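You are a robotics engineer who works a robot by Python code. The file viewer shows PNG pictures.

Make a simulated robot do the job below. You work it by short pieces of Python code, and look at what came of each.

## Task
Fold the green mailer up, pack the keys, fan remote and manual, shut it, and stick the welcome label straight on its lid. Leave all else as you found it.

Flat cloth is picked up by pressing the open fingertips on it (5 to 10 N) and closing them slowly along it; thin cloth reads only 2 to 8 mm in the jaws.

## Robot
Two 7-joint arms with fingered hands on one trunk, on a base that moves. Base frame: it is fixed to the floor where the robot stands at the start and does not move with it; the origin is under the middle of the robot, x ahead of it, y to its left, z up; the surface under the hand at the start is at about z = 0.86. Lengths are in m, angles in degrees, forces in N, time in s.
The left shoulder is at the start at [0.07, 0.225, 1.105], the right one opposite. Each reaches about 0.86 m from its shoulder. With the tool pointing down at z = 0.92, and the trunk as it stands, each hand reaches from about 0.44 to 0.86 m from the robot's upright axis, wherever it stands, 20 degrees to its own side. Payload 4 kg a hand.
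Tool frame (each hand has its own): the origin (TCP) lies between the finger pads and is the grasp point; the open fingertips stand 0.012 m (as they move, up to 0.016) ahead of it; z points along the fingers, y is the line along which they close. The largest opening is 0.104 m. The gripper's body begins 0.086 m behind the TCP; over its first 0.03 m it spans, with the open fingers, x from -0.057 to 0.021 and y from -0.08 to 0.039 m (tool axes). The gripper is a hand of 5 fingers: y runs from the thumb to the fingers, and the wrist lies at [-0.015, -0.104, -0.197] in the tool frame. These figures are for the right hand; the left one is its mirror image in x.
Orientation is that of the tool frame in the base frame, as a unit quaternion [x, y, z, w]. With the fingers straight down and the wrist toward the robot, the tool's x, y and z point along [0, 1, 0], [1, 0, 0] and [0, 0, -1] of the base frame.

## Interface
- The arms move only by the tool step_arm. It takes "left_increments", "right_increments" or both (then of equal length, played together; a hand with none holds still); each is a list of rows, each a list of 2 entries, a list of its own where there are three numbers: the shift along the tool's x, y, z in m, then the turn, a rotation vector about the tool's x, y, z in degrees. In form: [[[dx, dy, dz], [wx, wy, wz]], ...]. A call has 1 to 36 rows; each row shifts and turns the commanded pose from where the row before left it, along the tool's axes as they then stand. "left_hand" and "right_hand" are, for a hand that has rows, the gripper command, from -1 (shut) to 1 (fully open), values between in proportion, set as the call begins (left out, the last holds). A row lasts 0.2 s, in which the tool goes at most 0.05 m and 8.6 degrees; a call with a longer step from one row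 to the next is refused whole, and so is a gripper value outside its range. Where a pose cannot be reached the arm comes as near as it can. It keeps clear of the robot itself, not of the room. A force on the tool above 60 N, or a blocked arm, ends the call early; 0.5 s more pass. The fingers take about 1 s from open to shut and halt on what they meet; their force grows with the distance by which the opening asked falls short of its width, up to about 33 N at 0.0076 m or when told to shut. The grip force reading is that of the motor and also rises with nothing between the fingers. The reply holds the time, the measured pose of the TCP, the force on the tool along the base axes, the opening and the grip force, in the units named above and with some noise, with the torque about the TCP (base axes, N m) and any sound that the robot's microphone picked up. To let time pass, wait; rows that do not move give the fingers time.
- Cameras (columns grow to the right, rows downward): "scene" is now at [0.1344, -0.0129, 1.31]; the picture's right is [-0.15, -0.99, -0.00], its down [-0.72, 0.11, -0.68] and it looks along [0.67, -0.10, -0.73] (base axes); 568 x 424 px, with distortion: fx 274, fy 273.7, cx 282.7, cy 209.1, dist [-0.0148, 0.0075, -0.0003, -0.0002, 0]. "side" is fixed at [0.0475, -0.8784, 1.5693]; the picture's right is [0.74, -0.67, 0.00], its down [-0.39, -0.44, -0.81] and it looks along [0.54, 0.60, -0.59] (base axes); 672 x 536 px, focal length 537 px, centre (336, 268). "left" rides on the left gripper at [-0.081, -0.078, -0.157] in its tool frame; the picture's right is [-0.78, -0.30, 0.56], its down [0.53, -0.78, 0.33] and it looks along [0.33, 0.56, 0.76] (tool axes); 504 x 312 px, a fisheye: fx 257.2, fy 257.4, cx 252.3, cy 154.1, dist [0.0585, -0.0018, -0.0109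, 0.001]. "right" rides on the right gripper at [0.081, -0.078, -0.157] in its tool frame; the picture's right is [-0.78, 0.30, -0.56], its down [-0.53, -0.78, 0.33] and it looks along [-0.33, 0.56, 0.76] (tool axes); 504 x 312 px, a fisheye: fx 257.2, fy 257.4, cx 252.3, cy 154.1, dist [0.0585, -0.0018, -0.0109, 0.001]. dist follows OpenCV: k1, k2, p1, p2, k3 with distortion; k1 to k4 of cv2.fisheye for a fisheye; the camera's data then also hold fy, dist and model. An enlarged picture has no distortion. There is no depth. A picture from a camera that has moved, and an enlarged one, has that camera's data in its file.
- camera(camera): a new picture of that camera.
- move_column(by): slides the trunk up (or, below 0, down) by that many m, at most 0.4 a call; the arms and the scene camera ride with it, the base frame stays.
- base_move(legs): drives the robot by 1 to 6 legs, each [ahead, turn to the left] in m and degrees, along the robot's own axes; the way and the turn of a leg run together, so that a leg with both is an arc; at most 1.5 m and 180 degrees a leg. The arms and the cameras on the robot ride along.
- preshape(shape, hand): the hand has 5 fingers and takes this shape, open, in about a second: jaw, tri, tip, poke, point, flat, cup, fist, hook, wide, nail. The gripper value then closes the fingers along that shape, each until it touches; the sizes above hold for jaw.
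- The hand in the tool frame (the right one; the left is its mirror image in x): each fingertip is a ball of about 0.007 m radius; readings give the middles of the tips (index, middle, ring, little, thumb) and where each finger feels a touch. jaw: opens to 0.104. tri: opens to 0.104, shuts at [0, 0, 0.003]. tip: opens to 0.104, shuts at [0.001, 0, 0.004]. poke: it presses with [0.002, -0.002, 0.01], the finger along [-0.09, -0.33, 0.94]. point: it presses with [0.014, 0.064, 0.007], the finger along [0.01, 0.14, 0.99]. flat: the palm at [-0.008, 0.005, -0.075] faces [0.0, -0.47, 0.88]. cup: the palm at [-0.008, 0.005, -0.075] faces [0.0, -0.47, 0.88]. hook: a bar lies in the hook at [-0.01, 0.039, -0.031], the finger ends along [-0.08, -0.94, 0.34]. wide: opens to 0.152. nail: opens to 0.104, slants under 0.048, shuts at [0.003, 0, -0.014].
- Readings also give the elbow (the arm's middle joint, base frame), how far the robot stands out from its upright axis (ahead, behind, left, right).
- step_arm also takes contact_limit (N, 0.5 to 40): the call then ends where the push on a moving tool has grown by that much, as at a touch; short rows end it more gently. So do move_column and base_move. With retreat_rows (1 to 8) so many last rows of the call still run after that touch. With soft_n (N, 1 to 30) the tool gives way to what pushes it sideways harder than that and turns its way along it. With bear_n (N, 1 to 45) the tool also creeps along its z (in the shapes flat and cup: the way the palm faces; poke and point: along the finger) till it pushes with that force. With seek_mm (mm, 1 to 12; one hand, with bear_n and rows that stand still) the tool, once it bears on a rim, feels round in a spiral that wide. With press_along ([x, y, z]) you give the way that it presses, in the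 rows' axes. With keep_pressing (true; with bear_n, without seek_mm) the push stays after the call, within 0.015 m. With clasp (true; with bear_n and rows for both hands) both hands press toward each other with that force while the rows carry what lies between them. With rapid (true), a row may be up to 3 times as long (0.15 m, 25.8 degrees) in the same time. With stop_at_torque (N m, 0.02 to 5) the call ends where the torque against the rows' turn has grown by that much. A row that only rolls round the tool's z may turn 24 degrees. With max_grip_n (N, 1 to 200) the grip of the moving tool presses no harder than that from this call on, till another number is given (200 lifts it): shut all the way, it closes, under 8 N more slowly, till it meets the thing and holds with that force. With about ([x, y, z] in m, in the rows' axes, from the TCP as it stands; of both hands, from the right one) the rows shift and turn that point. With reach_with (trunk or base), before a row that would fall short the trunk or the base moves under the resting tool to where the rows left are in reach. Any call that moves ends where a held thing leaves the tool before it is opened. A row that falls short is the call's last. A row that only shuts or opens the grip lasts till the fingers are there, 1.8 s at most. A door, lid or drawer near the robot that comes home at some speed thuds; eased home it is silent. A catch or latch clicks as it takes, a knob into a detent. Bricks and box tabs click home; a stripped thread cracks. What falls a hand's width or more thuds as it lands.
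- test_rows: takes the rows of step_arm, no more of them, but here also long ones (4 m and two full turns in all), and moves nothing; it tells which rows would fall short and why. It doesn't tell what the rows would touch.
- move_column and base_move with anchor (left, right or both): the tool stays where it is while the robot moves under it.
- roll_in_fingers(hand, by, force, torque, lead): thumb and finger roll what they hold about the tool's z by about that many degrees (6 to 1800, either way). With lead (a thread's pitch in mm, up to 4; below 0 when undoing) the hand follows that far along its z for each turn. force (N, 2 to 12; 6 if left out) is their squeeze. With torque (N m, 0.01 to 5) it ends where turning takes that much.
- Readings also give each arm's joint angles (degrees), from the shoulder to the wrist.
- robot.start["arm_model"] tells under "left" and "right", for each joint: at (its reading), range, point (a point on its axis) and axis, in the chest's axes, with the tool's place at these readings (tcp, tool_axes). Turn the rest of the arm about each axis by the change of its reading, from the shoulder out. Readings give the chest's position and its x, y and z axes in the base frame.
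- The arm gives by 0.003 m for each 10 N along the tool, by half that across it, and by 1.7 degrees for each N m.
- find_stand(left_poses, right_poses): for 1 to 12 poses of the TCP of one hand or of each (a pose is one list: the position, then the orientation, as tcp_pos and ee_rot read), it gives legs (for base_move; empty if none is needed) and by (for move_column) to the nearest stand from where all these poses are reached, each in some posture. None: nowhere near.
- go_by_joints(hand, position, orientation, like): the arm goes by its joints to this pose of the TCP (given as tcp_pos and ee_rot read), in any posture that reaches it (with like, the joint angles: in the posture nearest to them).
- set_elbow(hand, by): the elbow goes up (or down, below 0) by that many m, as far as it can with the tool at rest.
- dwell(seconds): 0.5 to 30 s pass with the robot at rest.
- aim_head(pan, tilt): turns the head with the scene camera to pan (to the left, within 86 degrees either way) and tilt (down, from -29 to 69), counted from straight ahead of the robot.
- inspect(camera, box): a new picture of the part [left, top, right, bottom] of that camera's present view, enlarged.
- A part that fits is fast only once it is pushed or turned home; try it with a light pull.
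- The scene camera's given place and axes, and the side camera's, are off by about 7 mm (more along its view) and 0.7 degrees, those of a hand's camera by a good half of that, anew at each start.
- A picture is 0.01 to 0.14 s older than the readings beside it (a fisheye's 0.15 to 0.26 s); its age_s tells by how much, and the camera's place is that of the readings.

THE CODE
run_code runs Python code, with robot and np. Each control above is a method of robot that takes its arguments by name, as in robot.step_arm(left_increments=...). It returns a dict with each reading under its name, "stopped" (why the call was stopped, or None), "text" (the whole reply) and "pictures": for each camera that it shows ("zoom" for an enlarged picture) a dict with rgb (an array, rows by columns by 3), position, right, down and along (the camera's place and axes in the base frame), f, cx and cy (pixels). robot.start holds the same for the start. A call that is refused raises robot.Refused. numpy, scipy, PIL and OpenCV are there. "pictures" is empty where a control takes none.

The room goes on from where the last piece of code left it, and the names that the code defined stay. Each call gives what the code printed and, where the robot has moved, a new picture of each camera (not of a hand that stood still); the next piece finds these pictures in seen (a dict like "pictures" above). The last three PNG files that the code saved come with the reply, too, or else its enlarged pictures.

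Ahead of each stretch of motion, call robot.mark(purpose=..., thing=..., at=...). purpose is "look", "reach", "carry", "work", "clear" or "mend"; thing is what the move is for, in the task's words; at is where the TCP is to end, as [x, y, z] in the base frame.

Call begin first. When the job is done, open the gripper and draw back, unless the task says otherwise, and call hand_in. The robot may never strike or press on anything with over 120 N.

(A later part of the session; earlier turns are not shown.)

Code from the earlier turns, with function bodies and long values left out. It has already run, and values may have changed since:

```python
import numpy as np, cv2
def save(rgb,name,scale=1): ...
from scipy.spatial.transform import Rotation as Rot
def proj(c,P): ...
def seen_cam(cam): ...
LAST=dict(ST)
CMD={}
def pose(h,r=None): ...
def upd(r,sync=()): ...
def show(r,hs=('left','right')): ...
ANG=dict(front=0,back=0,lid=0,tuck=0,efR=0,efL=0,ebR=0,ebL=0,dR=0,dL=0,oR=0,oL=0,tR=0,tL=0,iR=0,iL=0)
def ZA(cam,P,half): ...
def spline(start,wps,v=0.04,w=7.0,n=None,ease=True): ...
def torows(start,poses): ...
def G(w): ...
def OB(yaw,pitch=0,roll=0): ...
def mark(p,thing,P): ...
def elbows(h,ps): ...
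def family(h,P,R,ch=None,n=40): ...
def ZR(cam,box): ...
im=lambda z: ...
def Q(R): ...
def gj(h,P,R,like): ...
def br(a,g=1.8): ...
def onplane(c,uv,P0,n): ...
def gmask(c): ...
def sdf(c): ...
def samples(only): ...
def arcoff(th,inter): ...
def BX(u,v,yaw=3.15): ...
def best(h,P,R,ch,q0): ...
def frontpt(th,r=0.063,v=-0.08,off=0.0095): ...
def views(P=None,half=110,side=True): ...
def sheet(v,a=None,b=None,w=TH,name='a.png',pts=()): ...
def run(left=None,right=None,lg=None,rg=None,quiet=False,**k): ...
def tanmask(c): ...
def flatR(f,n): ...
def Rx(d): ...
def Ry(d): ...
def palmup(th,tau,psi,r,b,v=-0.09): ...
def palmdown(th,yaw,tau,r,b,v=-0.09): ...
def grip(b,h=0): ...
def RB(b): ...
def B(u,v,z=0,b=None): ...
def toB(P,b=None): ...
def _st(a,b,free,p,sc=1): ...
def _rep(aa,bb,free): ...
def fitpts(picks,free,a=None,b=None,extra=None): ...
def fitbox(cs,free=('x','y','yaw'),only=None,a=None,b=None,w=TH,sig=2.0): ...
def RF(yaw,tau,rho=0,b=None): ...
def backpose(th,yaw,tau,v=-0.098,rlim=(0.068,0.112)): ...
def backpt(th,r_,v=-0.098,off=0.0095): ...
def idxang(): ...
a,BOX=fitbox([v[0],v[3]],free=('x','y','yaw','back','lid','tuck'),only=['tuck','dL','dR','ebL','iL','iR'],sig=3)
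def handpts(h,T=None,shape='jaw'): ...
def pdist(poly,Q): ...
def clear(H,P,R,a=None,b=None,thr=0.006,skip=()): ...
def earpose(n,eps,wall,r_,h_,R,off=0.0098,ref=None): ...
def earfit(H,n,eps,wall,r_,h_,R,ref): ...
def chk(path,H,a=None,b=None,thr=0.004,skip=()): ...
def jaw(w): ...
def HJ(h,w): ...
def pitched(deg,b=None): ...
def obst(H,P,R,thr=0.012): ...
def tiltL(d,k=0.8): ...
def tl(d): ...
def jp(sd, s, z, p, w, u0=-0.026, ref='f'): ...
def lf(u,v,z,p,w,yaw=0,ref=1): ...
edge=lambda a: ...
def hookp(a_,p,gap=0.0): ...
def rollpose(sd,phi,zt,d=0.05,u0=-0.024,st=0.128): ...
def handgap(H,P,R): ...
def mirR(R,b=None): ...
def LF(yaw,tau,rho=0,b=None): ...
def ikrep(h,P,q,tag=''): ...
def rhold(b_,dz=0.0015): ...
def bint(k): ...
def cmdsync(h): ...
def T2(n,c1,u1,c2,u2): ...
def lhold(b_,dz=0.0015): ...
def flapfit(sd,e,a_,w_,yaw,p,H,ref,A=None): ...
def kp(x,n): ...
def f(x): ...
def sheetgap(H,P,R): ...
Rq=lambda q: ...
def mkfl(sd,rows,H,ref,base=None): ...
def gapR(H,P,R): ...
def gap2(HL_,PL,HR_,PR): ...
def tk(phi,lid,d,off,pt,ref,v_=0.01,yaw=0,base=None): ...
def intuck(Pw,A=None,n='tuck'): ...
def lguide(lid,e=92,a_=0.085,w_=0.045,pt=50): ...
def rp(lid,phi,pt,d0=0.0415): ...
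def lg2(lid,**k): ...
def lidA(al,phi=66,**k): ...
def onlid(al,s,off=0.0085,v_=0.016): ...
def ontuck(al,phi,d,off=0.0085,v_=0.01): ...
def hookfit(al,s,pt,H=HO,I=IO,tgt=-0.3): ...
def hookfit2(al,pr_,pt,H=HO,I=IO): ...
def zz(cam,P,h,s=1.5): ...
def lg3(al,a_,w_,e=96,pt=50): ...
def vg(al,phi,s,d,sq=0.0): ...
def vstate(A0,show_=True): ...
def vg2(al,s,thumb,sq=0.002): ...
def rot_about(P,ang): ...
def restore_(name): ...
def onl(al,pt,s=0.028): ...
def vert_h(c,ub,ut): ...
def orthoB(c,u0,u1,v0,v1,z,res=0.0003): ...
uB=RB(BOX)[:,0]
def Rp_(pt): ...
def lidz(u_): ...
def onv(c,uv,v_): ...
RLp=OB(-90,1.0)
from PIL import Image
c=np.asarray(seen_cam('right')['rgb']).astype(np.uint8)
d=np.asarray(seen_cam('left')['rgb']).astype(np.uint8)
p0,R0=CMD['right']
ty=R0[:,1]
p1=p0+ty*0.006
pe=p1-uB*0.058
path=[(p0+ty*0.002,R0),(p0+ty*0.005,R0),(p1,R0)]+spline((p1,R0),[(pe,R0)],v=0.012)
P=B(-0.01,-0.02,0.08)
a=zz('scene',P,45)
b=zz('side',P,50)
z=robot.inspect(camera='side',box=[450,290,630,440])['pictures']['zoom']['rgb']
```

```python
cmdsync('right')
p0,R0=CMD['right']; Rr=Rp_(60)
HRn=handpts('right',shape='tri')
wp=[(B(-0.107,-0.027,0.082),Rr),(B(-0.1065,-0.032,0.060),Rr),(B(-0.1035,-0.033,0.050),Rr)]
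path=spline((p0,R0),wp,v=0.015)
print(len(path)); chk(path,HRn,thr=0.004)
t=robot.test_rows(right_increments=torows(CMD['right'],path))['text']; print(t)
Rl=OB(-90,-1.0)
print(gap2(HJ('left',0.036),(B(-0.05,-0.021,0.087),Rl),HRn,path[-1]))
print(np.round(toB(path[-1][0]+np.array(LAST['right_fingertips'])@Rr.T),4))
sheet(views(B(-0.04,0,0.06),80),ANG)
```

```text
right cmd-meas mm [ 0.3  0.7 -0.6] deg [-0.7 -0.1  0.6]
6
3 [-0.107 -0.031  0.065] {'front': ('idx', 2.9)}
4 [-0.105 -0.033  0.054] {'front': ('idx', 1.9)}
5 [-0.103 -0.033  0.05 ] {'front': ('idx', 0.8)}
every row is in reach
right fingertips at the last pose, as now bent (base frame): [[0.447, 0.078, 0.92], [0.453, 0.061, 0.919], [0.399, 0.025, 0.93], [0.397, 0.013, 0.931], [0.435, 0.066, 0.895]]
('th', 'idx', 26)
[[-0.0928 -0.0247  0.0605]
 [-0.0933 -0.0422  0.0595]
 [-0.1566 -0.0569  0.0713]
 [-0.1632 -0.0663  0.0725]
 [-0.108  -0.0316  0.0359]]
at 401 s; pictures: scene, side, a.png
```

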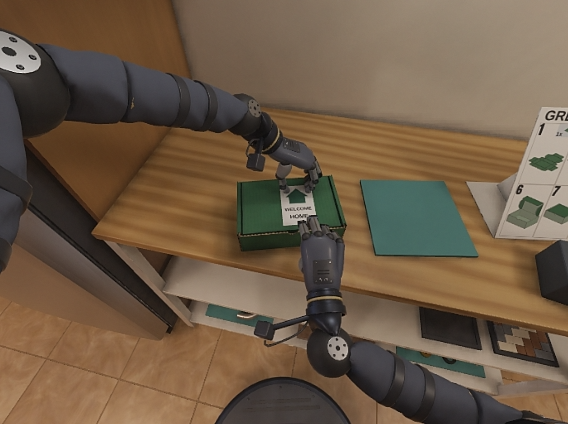

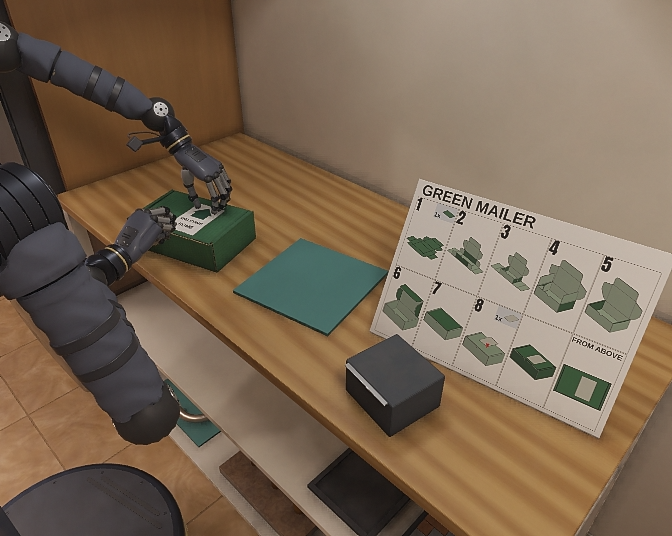

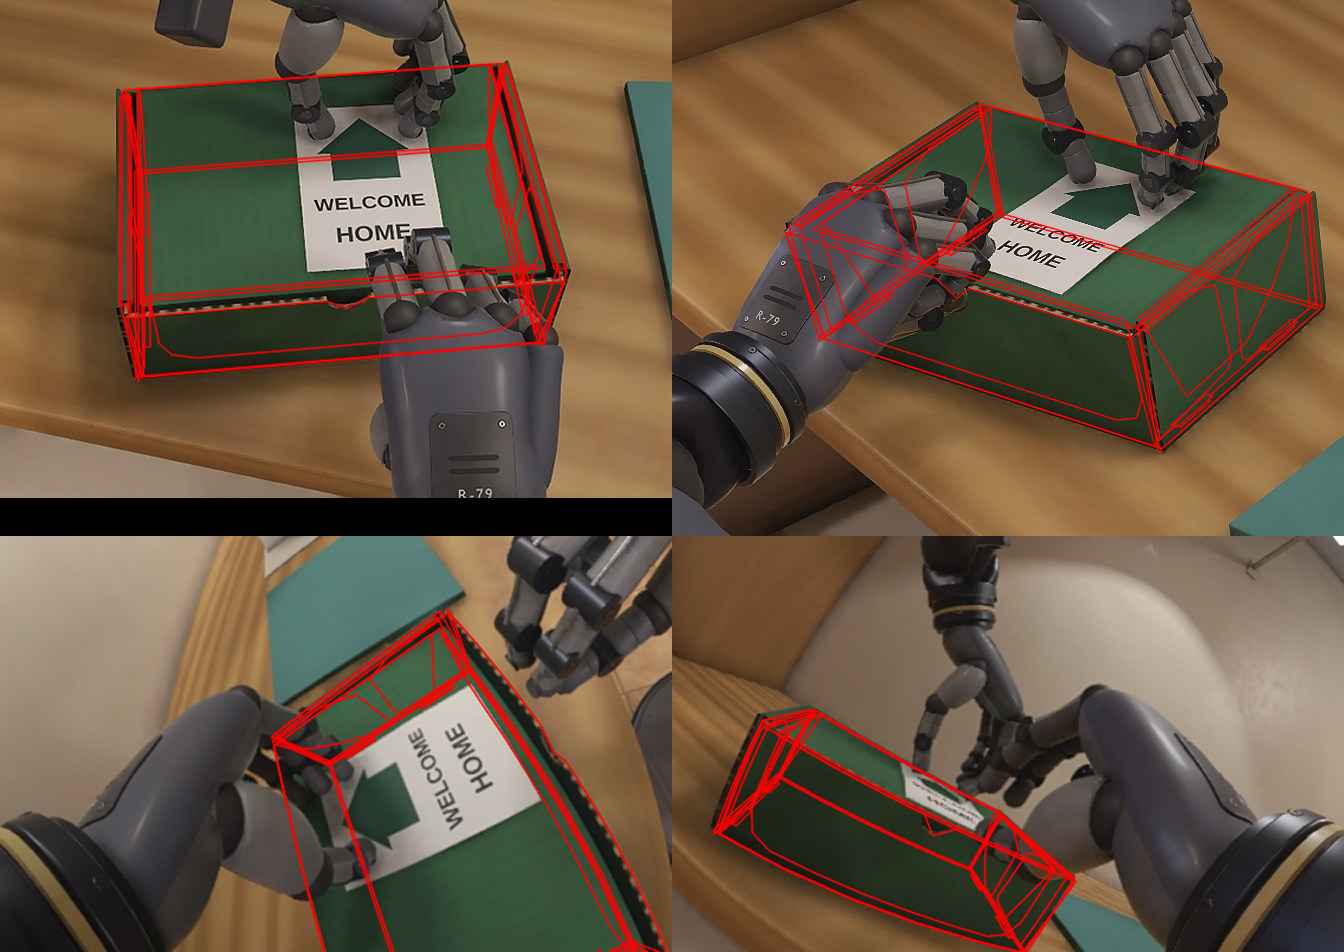

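```python
wp=[(B(-0.109,-0.027,0.082),Rr),(B(-0.1085,-0.032,0.060),Rr),(B(-0.1045,-0.033,0.049),Rr)]
path=spline(CMD['right'],wp,v=0.013)
mark('reach','green mailer',path[-1][0])
r=run(right=path)
print([l for l in r['text'].split('\n') if l.startswith('left_')])
```

```text
right err mm [-1.1  0.2  0.4] deg 0.9 box [-0.1054 -0.0325  0.0494]
t 402.7 stopped: None
   right_tcp_pos: [0.4381, 0.065, 0.9084]
   right_ee_rot: [0.52, 0.693, 0.419, 0.273]
   right_wrist_force: [-0.8, -0.2, 0.2]
   right_moment: [0.01, -0.03, 0.03]
   right_gripper_width: 0.0139
   right_grasp_force: 0.0
   right_fingertips: [[0.0092, 0.0139, 0.0038], [-0.0083, 0.0139, 0.0042], [-0.0254, -0.0067, -0.0562], [-0.035, -0.0084, -0.0623], [0.0006, -0.0145, 0.0032]]
   right_joint angles: [0.0, 28.3, -61.8, 115.3, 95.4, 64.9, -83.4]
   right_elbow: [0.1858, -0.3228, 0.9377]
   right joints allow a turn about the tool's z of: [90.0, -100.0]
['left_tcp_pos: [0.5624, 0.1218, 0.949]', 'left_ee_rot: [0.982, 0.188, 0.003, 0.01]', 'left_wrist_force: [-1.1, -2.1, 9.4]', 'left_still pressing with: 8', 'left_moment: [0.22, 0.12, 0.06]', 'left_gripper_width: 0.036', 'left_grasp_force: 0.0', 'left_shape: jaw', 'left_fingertips: [[-0.0059, 0.0251, 0.0045], [0.011, 0.0254, 0.0042], [0.028, 0.0256, -0.0006], [0.0422, 0.0273, -0.0117], [-0.0002, -0.0265, 0.0023]]', 'left_touch: [-, -, -, -, [-0.0046, -0.0299, 0.0122]]', 'left_joint angles: [104.2, 6.2, -134.3, 70.6, -14.5, 32.7, 110.9]', 'left_elbow: [0.2972, 0.3531, 1.3009]']
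at 403 s; pictures: scene, right, side
```

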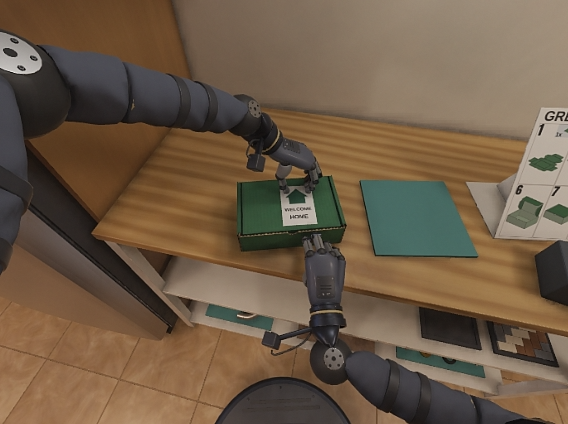

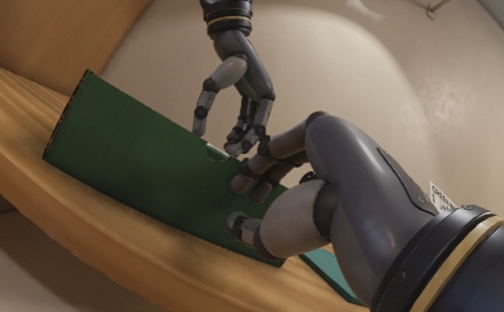

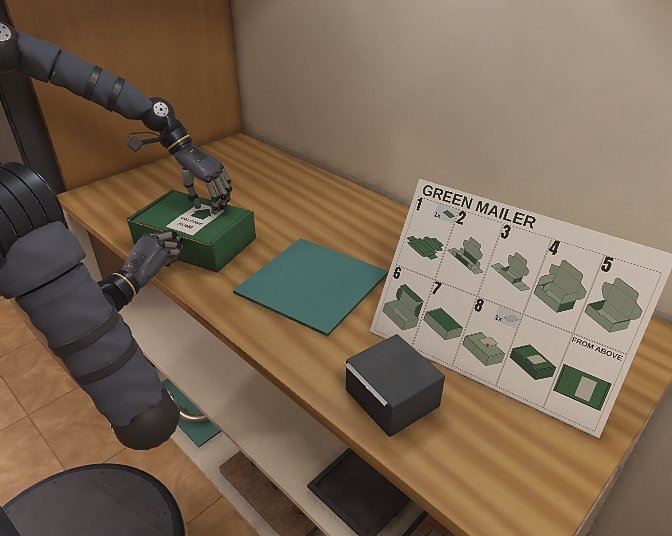

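```python
def labelfit(name=None):
    c=ZA('scene',B(0,0,0.078),70)
    res=0.0003; u0,u1,v0,v1=-0.105,0.095,-0.135,0.135
    us=u1-(np.arange(int((u1-u0)/res))+.5)*res; vs=v1-(np.arange(int((v1-v0)/res))+.5)*res
    U_,V_=np.meshgrid(us,vs,indexing='ij'); Zs=0.0768+(U_+0.04)*0.0227
    W_=BOX['c']+np.stack([U_.ravel(),V_.ravel(),Zs.ravel()],-1)@RB(BOX).T
    uv=proj(c,W_).astype(np.float32); im=cv2.remap(np.asarray(c['rgb']).astype(np.uint8),uv[:,0].reshape(U_.shape),uv[:,1].reshape(U_.shape),cv2.INTER_CUBIC)
    f=im.astype(float); w=(f[...,0]>150)&(f[...,2]>140)&(abs(f[...,0]-f[...,2])<35)
    out={}
    rows=np.where((us<0.01)&(us>-0.055))[0]; Ls=[];Rs=[]
    for i in rows:
        j=np.where(w[i]&(vs<0.035)&(vs>-0.075))[0]
        if len(j)>100: Ls.append((us[i],vs[j[0]])); Rs.append((us[i],vs[j[-1]]))
    for nm,A in(('left',Ls),('right',Rs)):
        if len(A)>20:
            A=np.array(A); k=np.polyfit(A[:,0],A[:,1],1); out[nm]=(round(k[1]*1000,1),round(np.degrees(k[0]),2))
    cols=np.where((vs<0.012)&(vs>-0.052))[0]; N=[]
    for j in cols:
        i=np.where(w[:,j]&(us>-0.076)&(us<-0.03))[0]
        if len(i)>20: N.append((vs[j],us[i[-1]]))
    if len(N)>20:
        A=np.array(N); k=np.polyfit(A[:,0],A[:,1],1); out['near']=(round(np.polyval(k,-0.02)*1000,1),round(-np.degrees(k[0]),2))
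    if name: save(im,name)
    return out,im
o,im0=labelfit('a.png'); print(o)
cmdsync('left'); pl,Rl0=CMD['left']; print(np.round(toB(pl),4))
Rl=OB(-90,-1.0)
st=[(B(u_,-0.0215,toB(pl)[2]+(u_-toB(pl)[0])*0.0227),Rl) for u_ in(0.024,0.0,-0.025,-0.046)]
print(robot.test_rows(left_increments=torows(CMD['left'],st))['text'])
```

```text
{'left': (np.float64(17.3), np.float64(-1.5)), 'right': (np.float64(-58.2), np.float64(-1.3)), 'near': (np.float64(-64.0), np.float64(-1.54))}
left cmd-meas mm [ 0.6  2.9 -4.6] deg [-0.8 -0.8 -1.6]
[ 0.0326 -0.022   0.0854]
every row is in reach
left fingertips at the last pose, as now bent (base frame): [[0.496, 0.078, 0.962], [0.509, 0.089, 0.963], [0.52, 0.102, 0.966], [0.524, 0.118, 0.975], [0.483, 0.104, 0.92]]
at 403 s; pictures: scene, side, a.png
```

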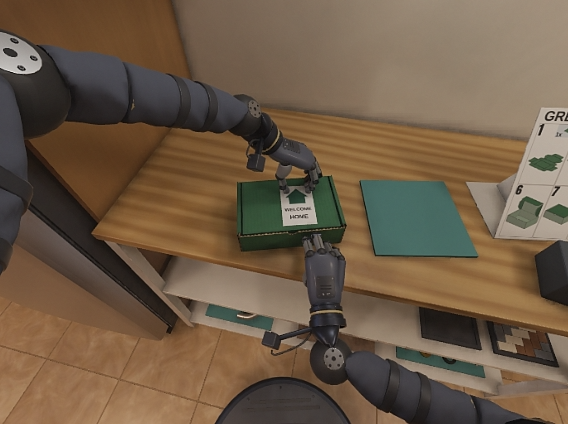

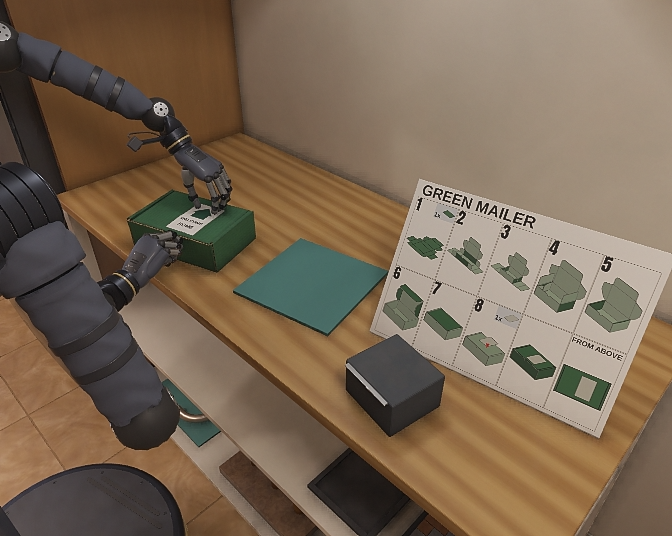

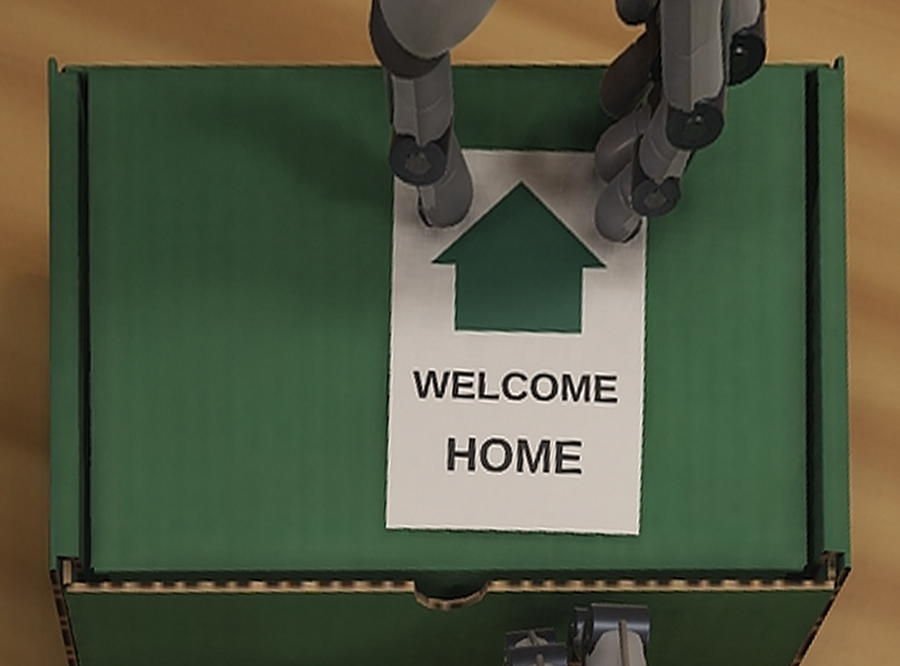

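```python
print(np.round(Rl,3)); print(np.round(RLp,3)); print(np.round(OB(-90,1),3)); print(np.round(Rl0,3))
print(torows(CMD['left'],st))
print(ANG)
```

```text
[[ 0.765  0.318  0.559]
 [ 0.643 -0.415 -0.644]
 [ 0.027  0.853 -0.522]]
[[ 0.932  0.361  0.006]
 [ 0.361 -0.932 -0.016]
 [ 0.     0.017 -1.   ]]
[[ 0.765  0.298  0.57 ]
 [ 0.643 -0.392 -0.658]
 [ 0.027  0.87  -0.492]]
[[ 0.939  0.343  0.024]
 [ 0.344 -0.939 -0.032]
 [ 0.011  0.038 -0.999]]
[[[-0.008621196103119289, -0.00032556379650699747, 8.613130068423597e-05], [-55.3582801157669, 11.290694887749488, -17.412620903350067]], [[-0.022719537801469614, -0.003985876319758808, -0.0066507292149942466], [0.0, 0.0, 0.0]], [[-0.023666185209864223, -0.004151954499748816, -0.0069278429322856905], [0.0, 0.0, 0.0]], [[-0.019879595576285915, -0.0034876417797889444, -0.00581938806311997], [0.0, 0.0, 0.0]]]
{'front': np.float64(84.22442472979257), 'back': np.float64(88.20055256714978), 'lid': np.float64(93.09944743285021), 'tuck': 90, 'efR': 90, 'efL': 90, 'ebR': 90, 'ebL': 90, 'dR': 88, 'dL': 88, 'oR': 90, 'oL': 90, 'tR': 90, 'tL': 90, 'iR': 90, 'iL': 90}
at 403 s; pictures: none, as the robot has not moved
```

```python
R0=np.array([[0,1,0],[1,0,0],[0,0,-1.]])
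print(np.abs(OB(-90,1)-RLp).max())
def edgefit(im,axis,lo,hi,rng,sign,res=0.0003,u1=0.095,v1=0.135,ch=None):
    # axis 'u': an edge running along u, searched in v from lo to hi; returns (offset at 0, angle ccw)
    g=cv2.GaussianBlur(im.astype(np.float32),(0,0),1.2); g=g.sum(2) if ch is None else g@np.array(ch,np.float32)
    pts=[]
    for a_,b_ in rng:
        for s_ in np.arange(a_,b_,0.001):
            if axis=='u':
                i=int((u1-s_)/res); j0=int((v1-hi)/res); j1=int((v1-lo)/res); line=g[i,j0:j1]; org=v1-(j0+.5)*res
            else:
                j=int((v1-s_)/res); i0=int((u1-hi)/res); i1=int((u1-lo)/res); line=g[i0:i1,j]; org=u1-(i0+.5)*res
            d=np.gradient(line)*sign; k=int(d[1:-1].argmax())+1; den=d[k-1]-2*d[k]+d[k+1]; off=0.5*(d[k-1]-d[k+1])/den if den else 0
            pts.append((s_,org-(k+off)*res))
    A=np.array(pts); m=np.ones(len(A),bool)
    for _ in range(4):
        k=np.polyfit(A[m,0],A[m,1],1); e=A[:,1]-np.polyval(k,A[:,0]); m=abs(e)<max(2.5*np.median(abs(e))*1.48,1e-4)
    return round(float(k[1])*1000,1),round(float(np.degrees(k[0]))*(1 if axis=='u' else -1),2)
def report(im,far=False):
    o={'labL':edgefit(im,'u',0.008,0.028,[(-0.055,0.012)],1),'labR':edgefit(im,'u',-0.068,-0.048,[(-0.055,0.012)],-1),'labN':edgefit(im,'v',-0.072,-0.054,[(-0.052,0.012)],-1),
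       'lidL':edgefit(im,'u',0.102,0.112,[(-0.065,0.065)],1),'lidR':edgefit(im,'u',-0.1105,-0.100,[(-0.065,0.065)],-1),
       'lidF':edgefit(im,'v',-0.0795,-0.070,[(-0.1,-0.02),(0.02,0.1)],-1),'lidB':edgefit(im,'v',0.068,0.085,[(-0.1,-0.085),(0.03,0.1)],-1,ch=[1,0,0])}
    print(o); return o
o0=report(im0)
print(Rot.from_matrix(pose('left')[1]@RLp.T).as_rotvec(degrees=True)@RB(BOX))
r=upd(robot.dwell(seconds=0.5)); show(r,('left',))
```

```text
0.0
{'labL': (17.6, -1.38), 'labR': (-58.5, -1.33), 'labN': (-63.7, -1.53), 'lidL': (108.1, 0.38), 'lidR': (-106.8, 0.16), 'lidF': (-76.0, 0.18), 'lidB': (75.6, 0.14)}
[-0.18974384 -0.12300236  0.49442017]
t 403.2 stopped: None
   left_tcp_pos: [0.5631, 0.1227, 0.9498]
   left_ee_rot: [0.982, 0.188, 0.003, 0.01]
   left_wrist_force: [-1.5, -1.9, 8.8]
   left_mean force: [-1.64, -2.61, 8.52]
   left_still pressing with: 8
   left_moment: [0.21, 0.13, 0.07]
   left_gripper_width: 0.0343
   left_grasp_force: 0.1
   left_fingertips: [[-0.0059, 0.0251, 0.0045], [0.011, 0.0254, 0.0042], [0.028, 0.0256, -0.0006], [0.0422, 0.0273, -0.0117], [-0.0002, -0.0265, 0.0023]]
   left_touch: [-, -, -, -, [-0.0038, -0.0299, 0.0123]]
   left_joint angles: [104.2, 6.2, -134.3, 70.6, -14.5, 32.8, 111.0]
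   left_elbow: [0.2972, 0.3531, 1.3009]
at 403 s; pictures: scene, side
```

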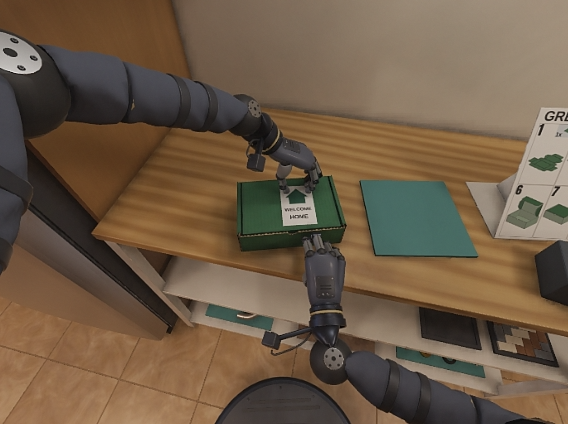

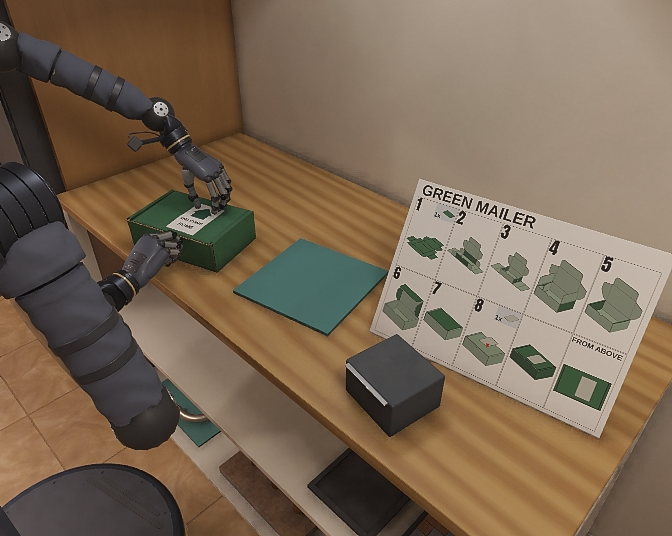

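```python
Z3=[0,0,0]
rows=[[Z3,[0.9,0,0]],[Z3,[0.9,0,-0.3]],[Z3,[0,0,-0.6]],[Z3,[0,0,-0.6]],[Z3,[0,0,-0.5]],[Z3,Z3],[Z3,Z3]]
mark('work','welcome label',pose('left')[0])
r=upd(robot.step_arm(left_increments=rows,about=[-0.0038,-0.0299,0.0123],bear_n=8,keep_pressing=True)); show(r,('left',))
print(Rot.from_matrix(pose('left')[1]@RLp.T).as_rotvec(degrees=True)@RB(BOX))
o,im1=labelfit('a.png'); o1=report(im1)
```

```text
t 405.2 stopped: None
   left_tcp_pos: [0.5625, 0.1238, 0.9488]
   left_ee_rot: [0.98, 0.201, 0.002, -0.002]
   left_wrist_force: [-0.7, -1.6, 6.7]
   left_mean force: [-1.03, -2.13, 7.32]
   left_still pressing with: 8
   left_moment: [-0.04, -0.04, -0.02]
   left_gripper_width: 0.0362
   left_grasp_force: 0.0
   left_fingertips: [[-0.0059, 0.0251, 0.0045], [0.011, 0.0246, 0.0031], [0.028, 0.0256, -0.0006], [0.0422, 0.0273, -0.0117], [0.0004, -0.0239, 0.0025]]
   left_touch: [[-0.0098, 0.0258, 0.0124], [0.0131, 0.0234, 0.0113], -, -, [-0.0038, -0.0261, 0.0127]]
   left_joint angles: [105.3, 5.1, -135.9, 70.9, -14.4, 31.7, 113.3]
   left_elbow: [0.3012, 0.3507, 1.3101]
   left joints allow a turn about the tool's z of: [50.0, -20.0]
[ 1.18298679 -0.24985832  2.00129323]
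{'labL': (17.5, -1.41), 'labR': (-58.5, -1.46), 'labN': (-64.1, -1.51), 'lidL': (107.8, 0.37), 'lidR': (-106.9, 0.16), 'lidF': (-75.8, 0.18), 'lidB': (75.7, 0.14)}
at 405 s; pictures: scene, side, a.png
```

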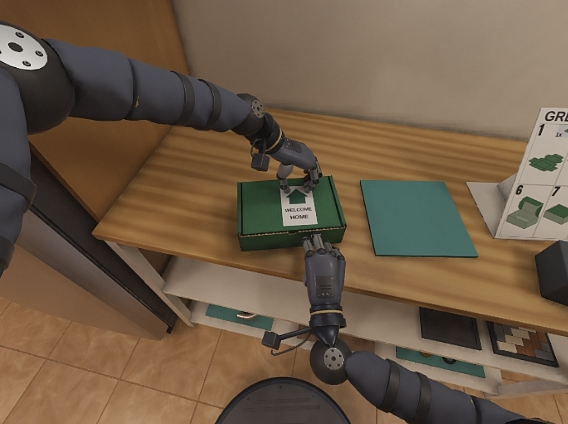

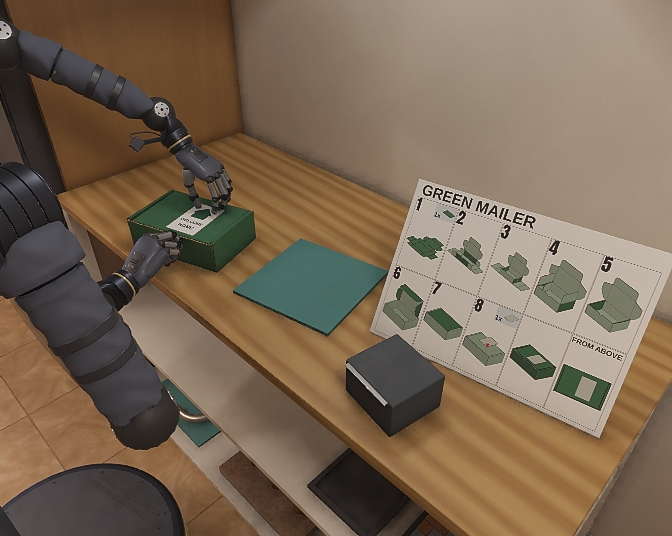

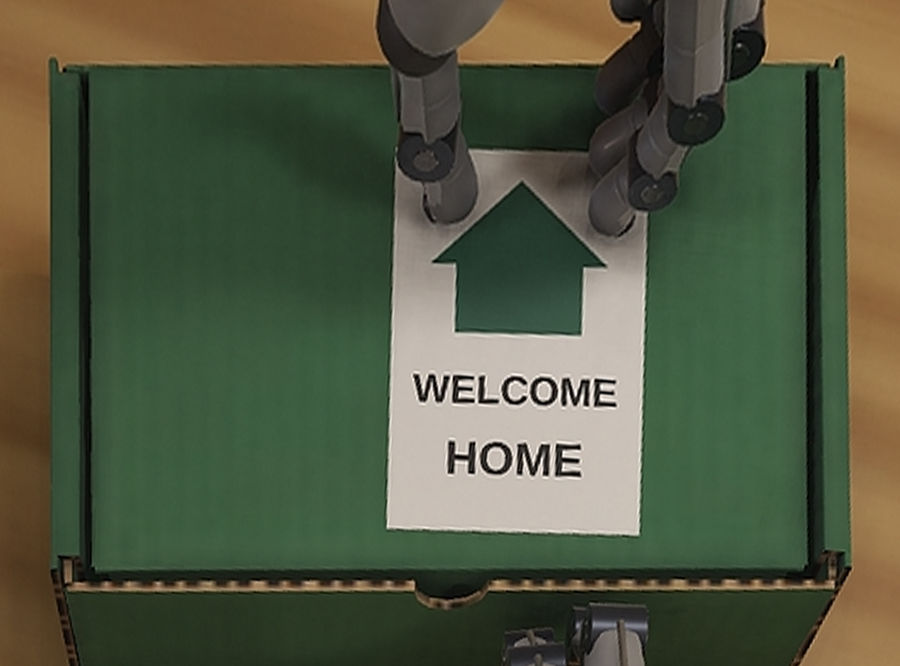

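```python
rows=[[Z3,[0,0,-0.8]]]*3+[[Z3,Z3],[Z3,Z3]]
r=upd(robot.step_arm(left_increments=rows,bear_n=8,keep_pressing=True)); show(r,('left',))
print(Rot.from_matrix(pose('left')[1]@RLp.T).as_rotvec(degrees=True)@RB(BOX))
o,im2=labelfit('a.png'); o2=report(im2)
```

```text
t 406.4 stopped: None
   left_tcp_pos: [0.5623, 0.1233, 0.9492]
   left_ee_rot: [0.975, 0.222, 0.002, 0.0]
   left_wrist_force: [-2.5, 0.1, 8.9]
   left_mean force: [-2.61, 0.15, 7.85]
   left_still pressing with: 8
   left_moment: [-0.01, -0.04, -0.02]
   left_gripper_width: 0.0367
   left_grasp_force: 0.1
   left_fingertips: [[-0.0062, 0.0265, 0.0044], [0.0108, 0.0244, 0.0036], [0.028, 0.0256, -0.0006], [0.0422, 0.0273, -0.0117], [-0.0005, -0.027, 0.0033]]
   left_touch: [[-0.0106, 0.0269, 0.0121], [0.0136, 0.0232, 0.0119], -, -, [-0.0043, -0.0314, 0.0128]]
   left_joint angles: [106.1, 4.9, -136.8, 72.2, -14.0, 29.4, 115.4]
   left_elbow: [0.2988, 0.3462, 1.3119]
   left joints allow a turn about the tool's z of: [50.0, -20.0]
[ 0.95735441 -0.18631626  4.4736227 ]
{'labL': (17.7, -1.41), 'labR': (-58.3, -1.48), 'labN': (-64.2, -1.5), 'lidL': (108.1, 0.35), 'lidR': (-106.8, 0.17), 'lidF': (-75.9, 0.19), 'lidB': (75.7, 0.16)}
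at 406 s; pictures: scene, side, a.png
```

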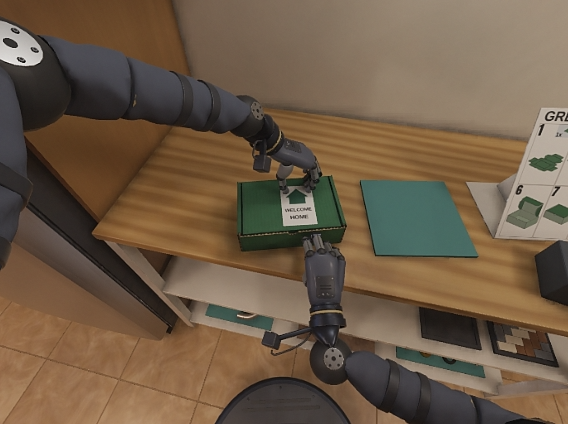

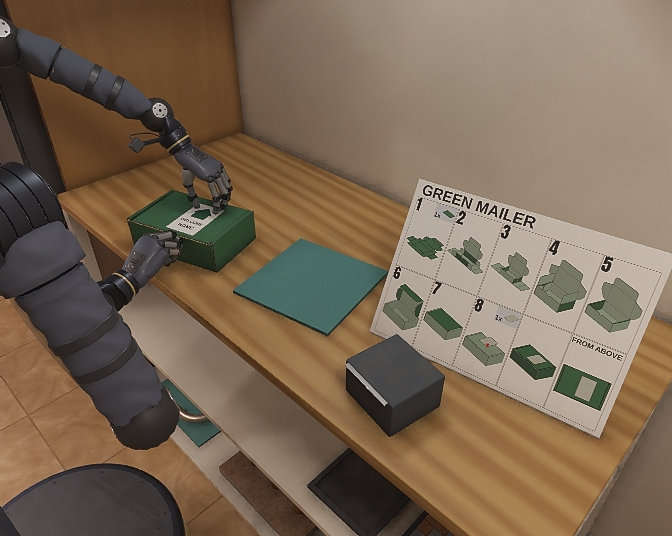

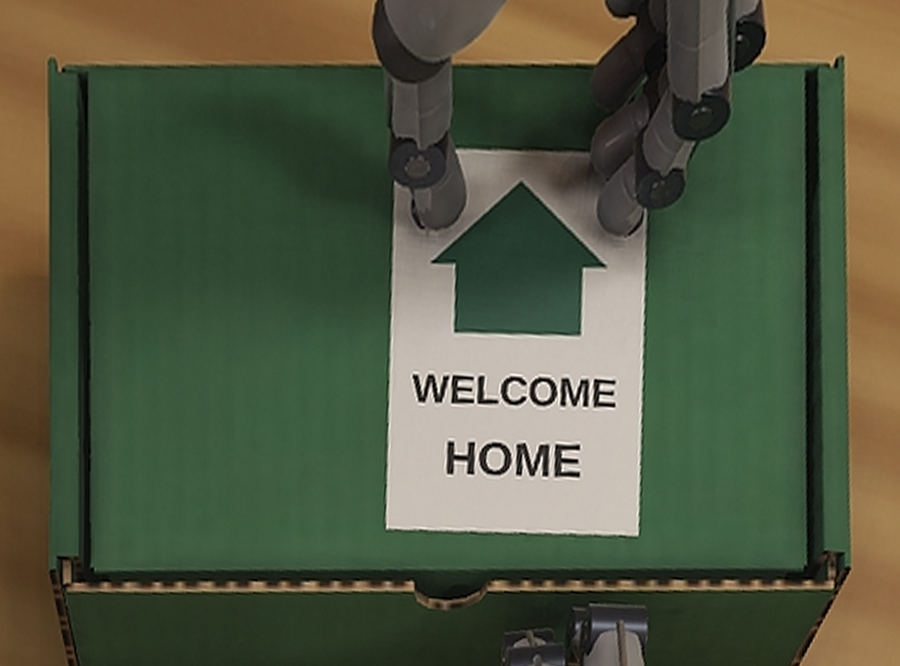

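```python
pl,Rl_=pose('left'); b0=toB(pl); print(np.round(b0,4))
pe=B(-0.050,-0.0205,b0[2]+(-0.050-b0[0])*0.0227)
path=spline((pl,Rl_),[(pe,Rl_)],v=0.007)
rows=torows((pl,Rl_),path)+[[Z3,Z3]]
print(len(rows)); print(robot.test_rows(left_increments=rows)['text'])
mark('work','welcome label',pe)
r=upd(robot.step_arm(left_increments=rows,bear_n=9,keep_pressing=True)); show(r)
print(np.round(toB(pose('left')[0]),4))
o,im3=labelfit('a.png'); o3=report(im3)
```

```text
[ 0.0314 -0.023   0.0902]
16
every row is in reach
left fingertips at the last pose, as now bent (base frame): [[0.492, 0.072, 0.939], [0.507, 0.08, 0.939], [0.523, 0.086, 0.943], [0.537, 0.09, 0.955], [0.475, 0.122, 0.94]]
t 410.1 stopped: None
   left_tcp_pos: [0.4894, 0.0983, 0.9466]
   left_ee_rot: [0.974, 0.225, 0.006, -0.001]
   left_wrist_force: [2.4, -0.2, 9.5]
   left_still pressing with: 9
   left_moment: [-0.08, -0.14, -0.01]
   left_gripper_width: 0.0369
   left_grasp_force: 0.1
   left_fingertips: [[-0.006, 0.0251, 0.0042], [0.0121, 0.0258, 0.0037], [0.028, 0.0256, -0.0006], [0.0422, 0.0273, -0.0117], [0.0005, -0.0266, 0.0025]]
   left_touch: [-, [0.0118, 0.0238, 0.0121], -, -, [-0.0029, -0.0301, 0.0115]]
   left_joint angles: [113.9, 6.0, -140.4, 93.8, -13.3, 13.8, 119.6]
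   left_elbow: [0.2862, 0.3501, 1.3539]
   right_tcp_pos: [0.4409, 0.0657, 0.9095]
   right_ee_rot: [0.52, 0.693, 0.418, 0.272]
   right_wrist_force: [0.6, 0.2, 0.5]
   right_moment: [0.03, -0.02, -0.03]
   right_gripper_width: 0.0139
   right_grasp_force: 0.1
   right_fingertips: [[0.0092, 0.0139, 0.0038], [-0.0083, 0.0139, 0.0042], [-0.0254, -0.0067, -0.0562], [-0.035, -0.0084, -0.0623], [0.0006, -0.0145, 0.0032]]
   right_joint angles: [0.0, 28.3, -61.8, 115.4, 95.5, 64.9, -83.5]
   right_elbow: [0.1858, -0.3228, 0.9377]
   left joints allow a turn about the tool's z of: [130.0, -10.0]
[-0.0456 -0.02    0.0876]
{'labL': (20.8, 3.55), 'labR': (-57.2, -1.37), 'labN': (-64.5, -1.47), 'lidL': (107.9, 0.41), 'lidR': (-106.8, 0.16), 'lidF': (-76.1, 0.19), 'lidB': (75.1, 0.21)}
at 410 s; pictures: scene, left, side, a.png
```

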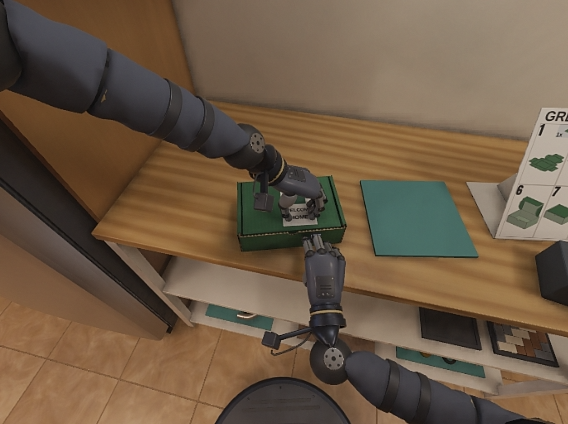

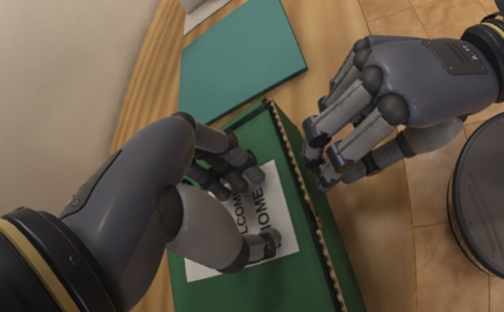

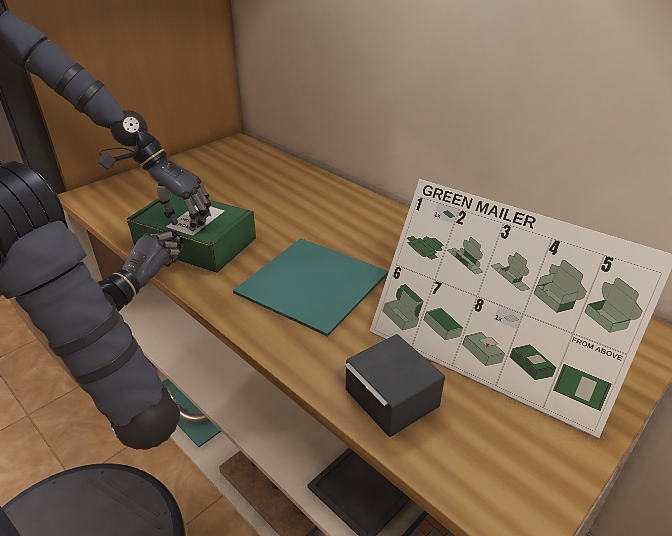

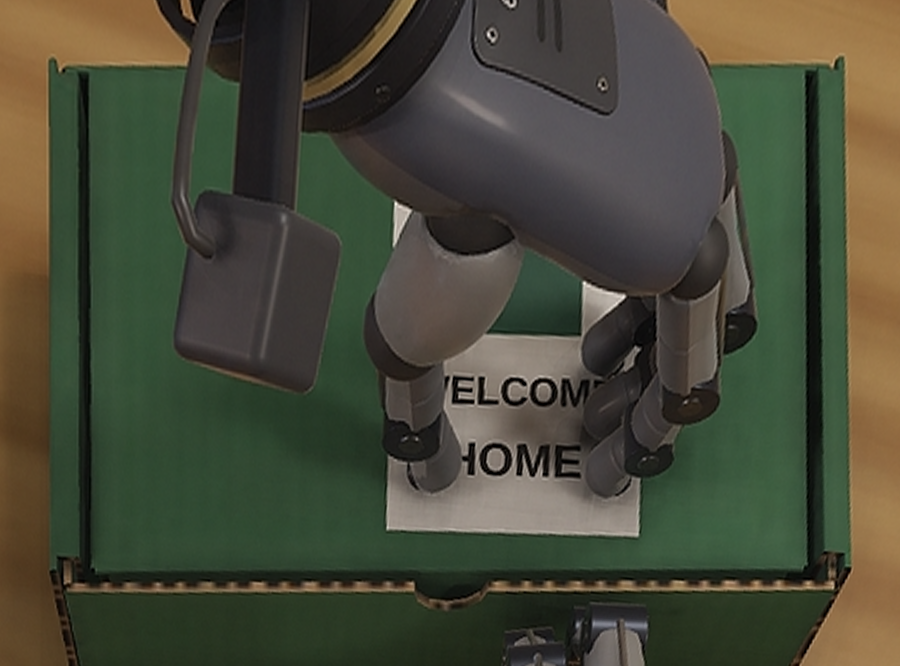

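```python
pl,Rl_=pose('left'); b0=toB(pl)
pe=B(0.037,-0.0225,b0[2]+(0.037-b0[0])*0.0227)
path=spline((pl,Rl_),[(pe,Rl_)],v=0.0075)
rows=[[Z3,Z3]]+torows((pl,Rl_),path)
print(len(rows)); print(robot.test_rows(left_increments=rows)['text'])
mark('work','welcome label',pe)
r=upd(robot.step_arm(left_increments=rows,left_hand=G(0.004),bear_n=9)); show(r,('left',))
print(np.round(toB(pose('left')[0]),4))
o,im4=labelfit('a.png'); o4=report(im4)
```

```text
15
every row is in reach
left fingertips at the last pose, as now bent (base frame): [[0.57, 0.099, 0.939], [0.586, 0.106, 0.939], [0.601, 0.113, 0.943], [0.614, 0.117, 0.955], [0.553, 0.148, 0.94]]
t 412.6 stopped: stopped in row 9 (left hand): the held thing left the tool; the commanded pose is now the measured one
   left_tcp_pos: [0.5225, 0.1093, 0.9467]
   left_ee_rot: [0.974, 0.226, 0.0, -0.002]
   left_wrist_force: [0.0, 0.4, 3.0]
   left_moment: [-0.02, 0.0, 0.0]
   left_gripper_width: 0.0053
   left_grasp_force: 0.2
   left_fingertips: [[-0.006, 0.0076, 0.0039], [0.0109, 0.008, 0.0028], [0.0277, 0.0101, 0.0012], [0.0419, 0.0115, -0.0125], [-0.0006, -0.0083, 0.0025]]
   left_touch: [[-0.0043, 0.0091, 0.0105], [0.0129, 0.0051, 0.0107], -, -, [-0.0036, -0.011, 0.0115]]
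   left_joint angles: [110.8, 5.8, -139.2, 84.8, -13.0, 20.8, 117.7]
   left_elbow: [0.2921, 0.3484, 1.3385]
   left joints allow a turn about the tool's z of: [90.0, -10.0]
   stopped in row 9 (left hand): the held thing left the tool; the commanded pose is now the measured one
[-0.0107 -0.0217  0.0877]
{'labL': (15.2, -1.15), 'labR': (-57.5, 4.22), 'labN': (-63.3, -1.23), 'lidL': (105.6, 0.66), 'lidR': (-109.3, 0.41), 'lidF': (-75.0, 0.45), 'lidB': (78.7, -0.16)}
at 413 s; pictures: scene, left, side, a.png
```

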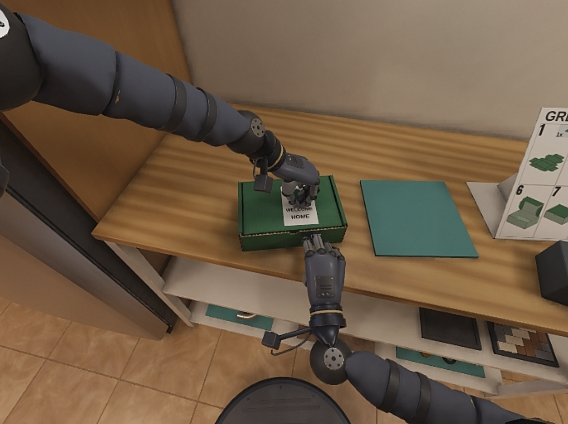

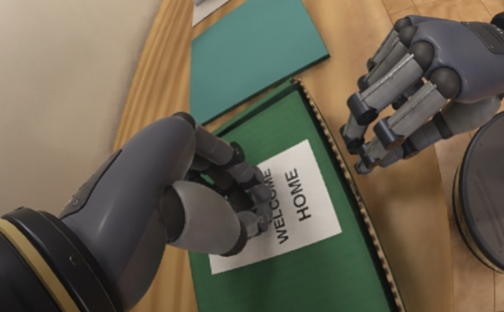

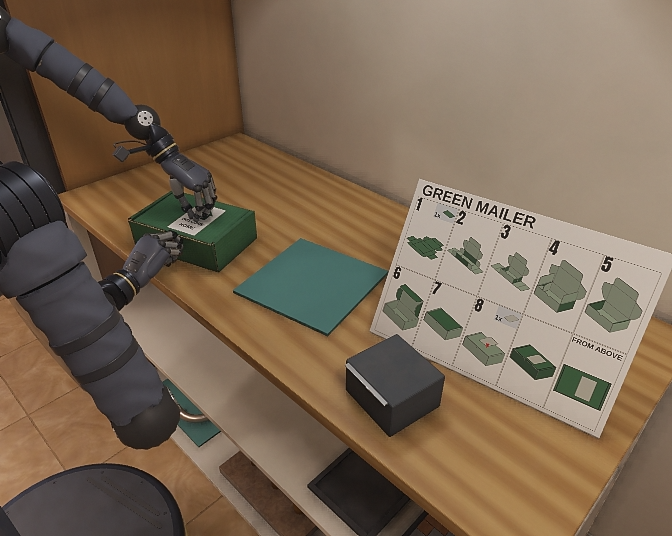

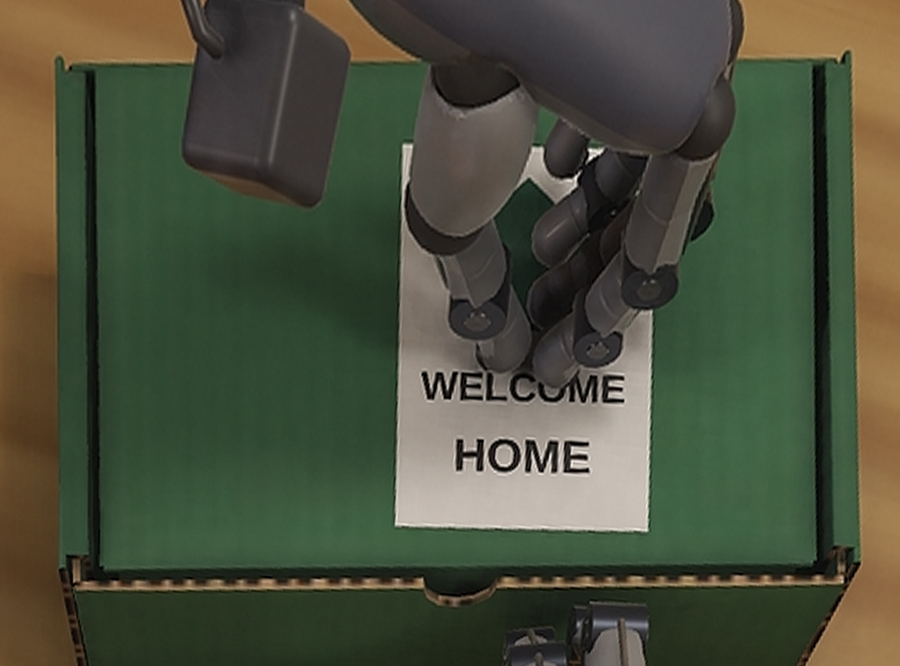

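```python
pl,Rl_=pose('left'); b0=toB(pl)
pe=B(0.038,-0.0245,b0[2]+(0.038-b0[0])*0.0227)
path=spline((pl,Rl_),[(pe,Rl_)],v=0.0065)
rows=[[[0,0,0.0012],Z3]]+torows((pl,Rl_),path)
print(len(rows))
mark('work','welcome label',pe)
r=upd(robot.step_arm(left_increments=rows,bear_n=8)); show(r,('left',))
print(np.round(toB(pose('left')[0]),4))
o,im5=labelfit('a.png'); o5=report(im5)
```

```text
11
t 415.3 stopped: None
   left_tcp_pos: [0.5658, 0.1224, 0.9492]
   left_ee_rot: [0.974, 0.225, -0.001, -0.003]
   left_wrist_force: [-3.9, -0.2, 8.1]
   left_moment: [0.03, 0.12, 0.02]
   left_gripper_width: 0.0036
   left_grasp_force: 0.1
   left_fingertips: [[-0.0058, 0.01, 0.0043], [0.0103, 0.0094, 0.004], [0.0277, 0.0101, 0.0012], [0.0419, 0.0115, -0.0125], [-0.0001, -0.0112, 0.0029]]
   left_touch: [-, [0.0111, 0.0082, 0.0126], -, -, [-0.0043, -0.0146, 0.0116]]
   left_joint angles: [106.1, 4.1, -137.5, 71.2, -12.6, 30.0, 115.1]
   left_elbow: [0.3016, 0.3434, 1.3135]
   left joints allow a turn about the tool's z of: [50.0, -20.0]
[ 0.0344 -0.0251  0.0902]
{'labL': (15.5, -1.14), 'labR': (-60.4, -1.22), 'labN': (-55.9, -1.23), 'lidL': (105.6, 0.63), 'lidR': (-109.1, 0.45), 'lidF': (-76.8, 0.46), 'lidB': (83.8, 0.39)}
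at 415 s; pictures: scene, left, side, a.png
```

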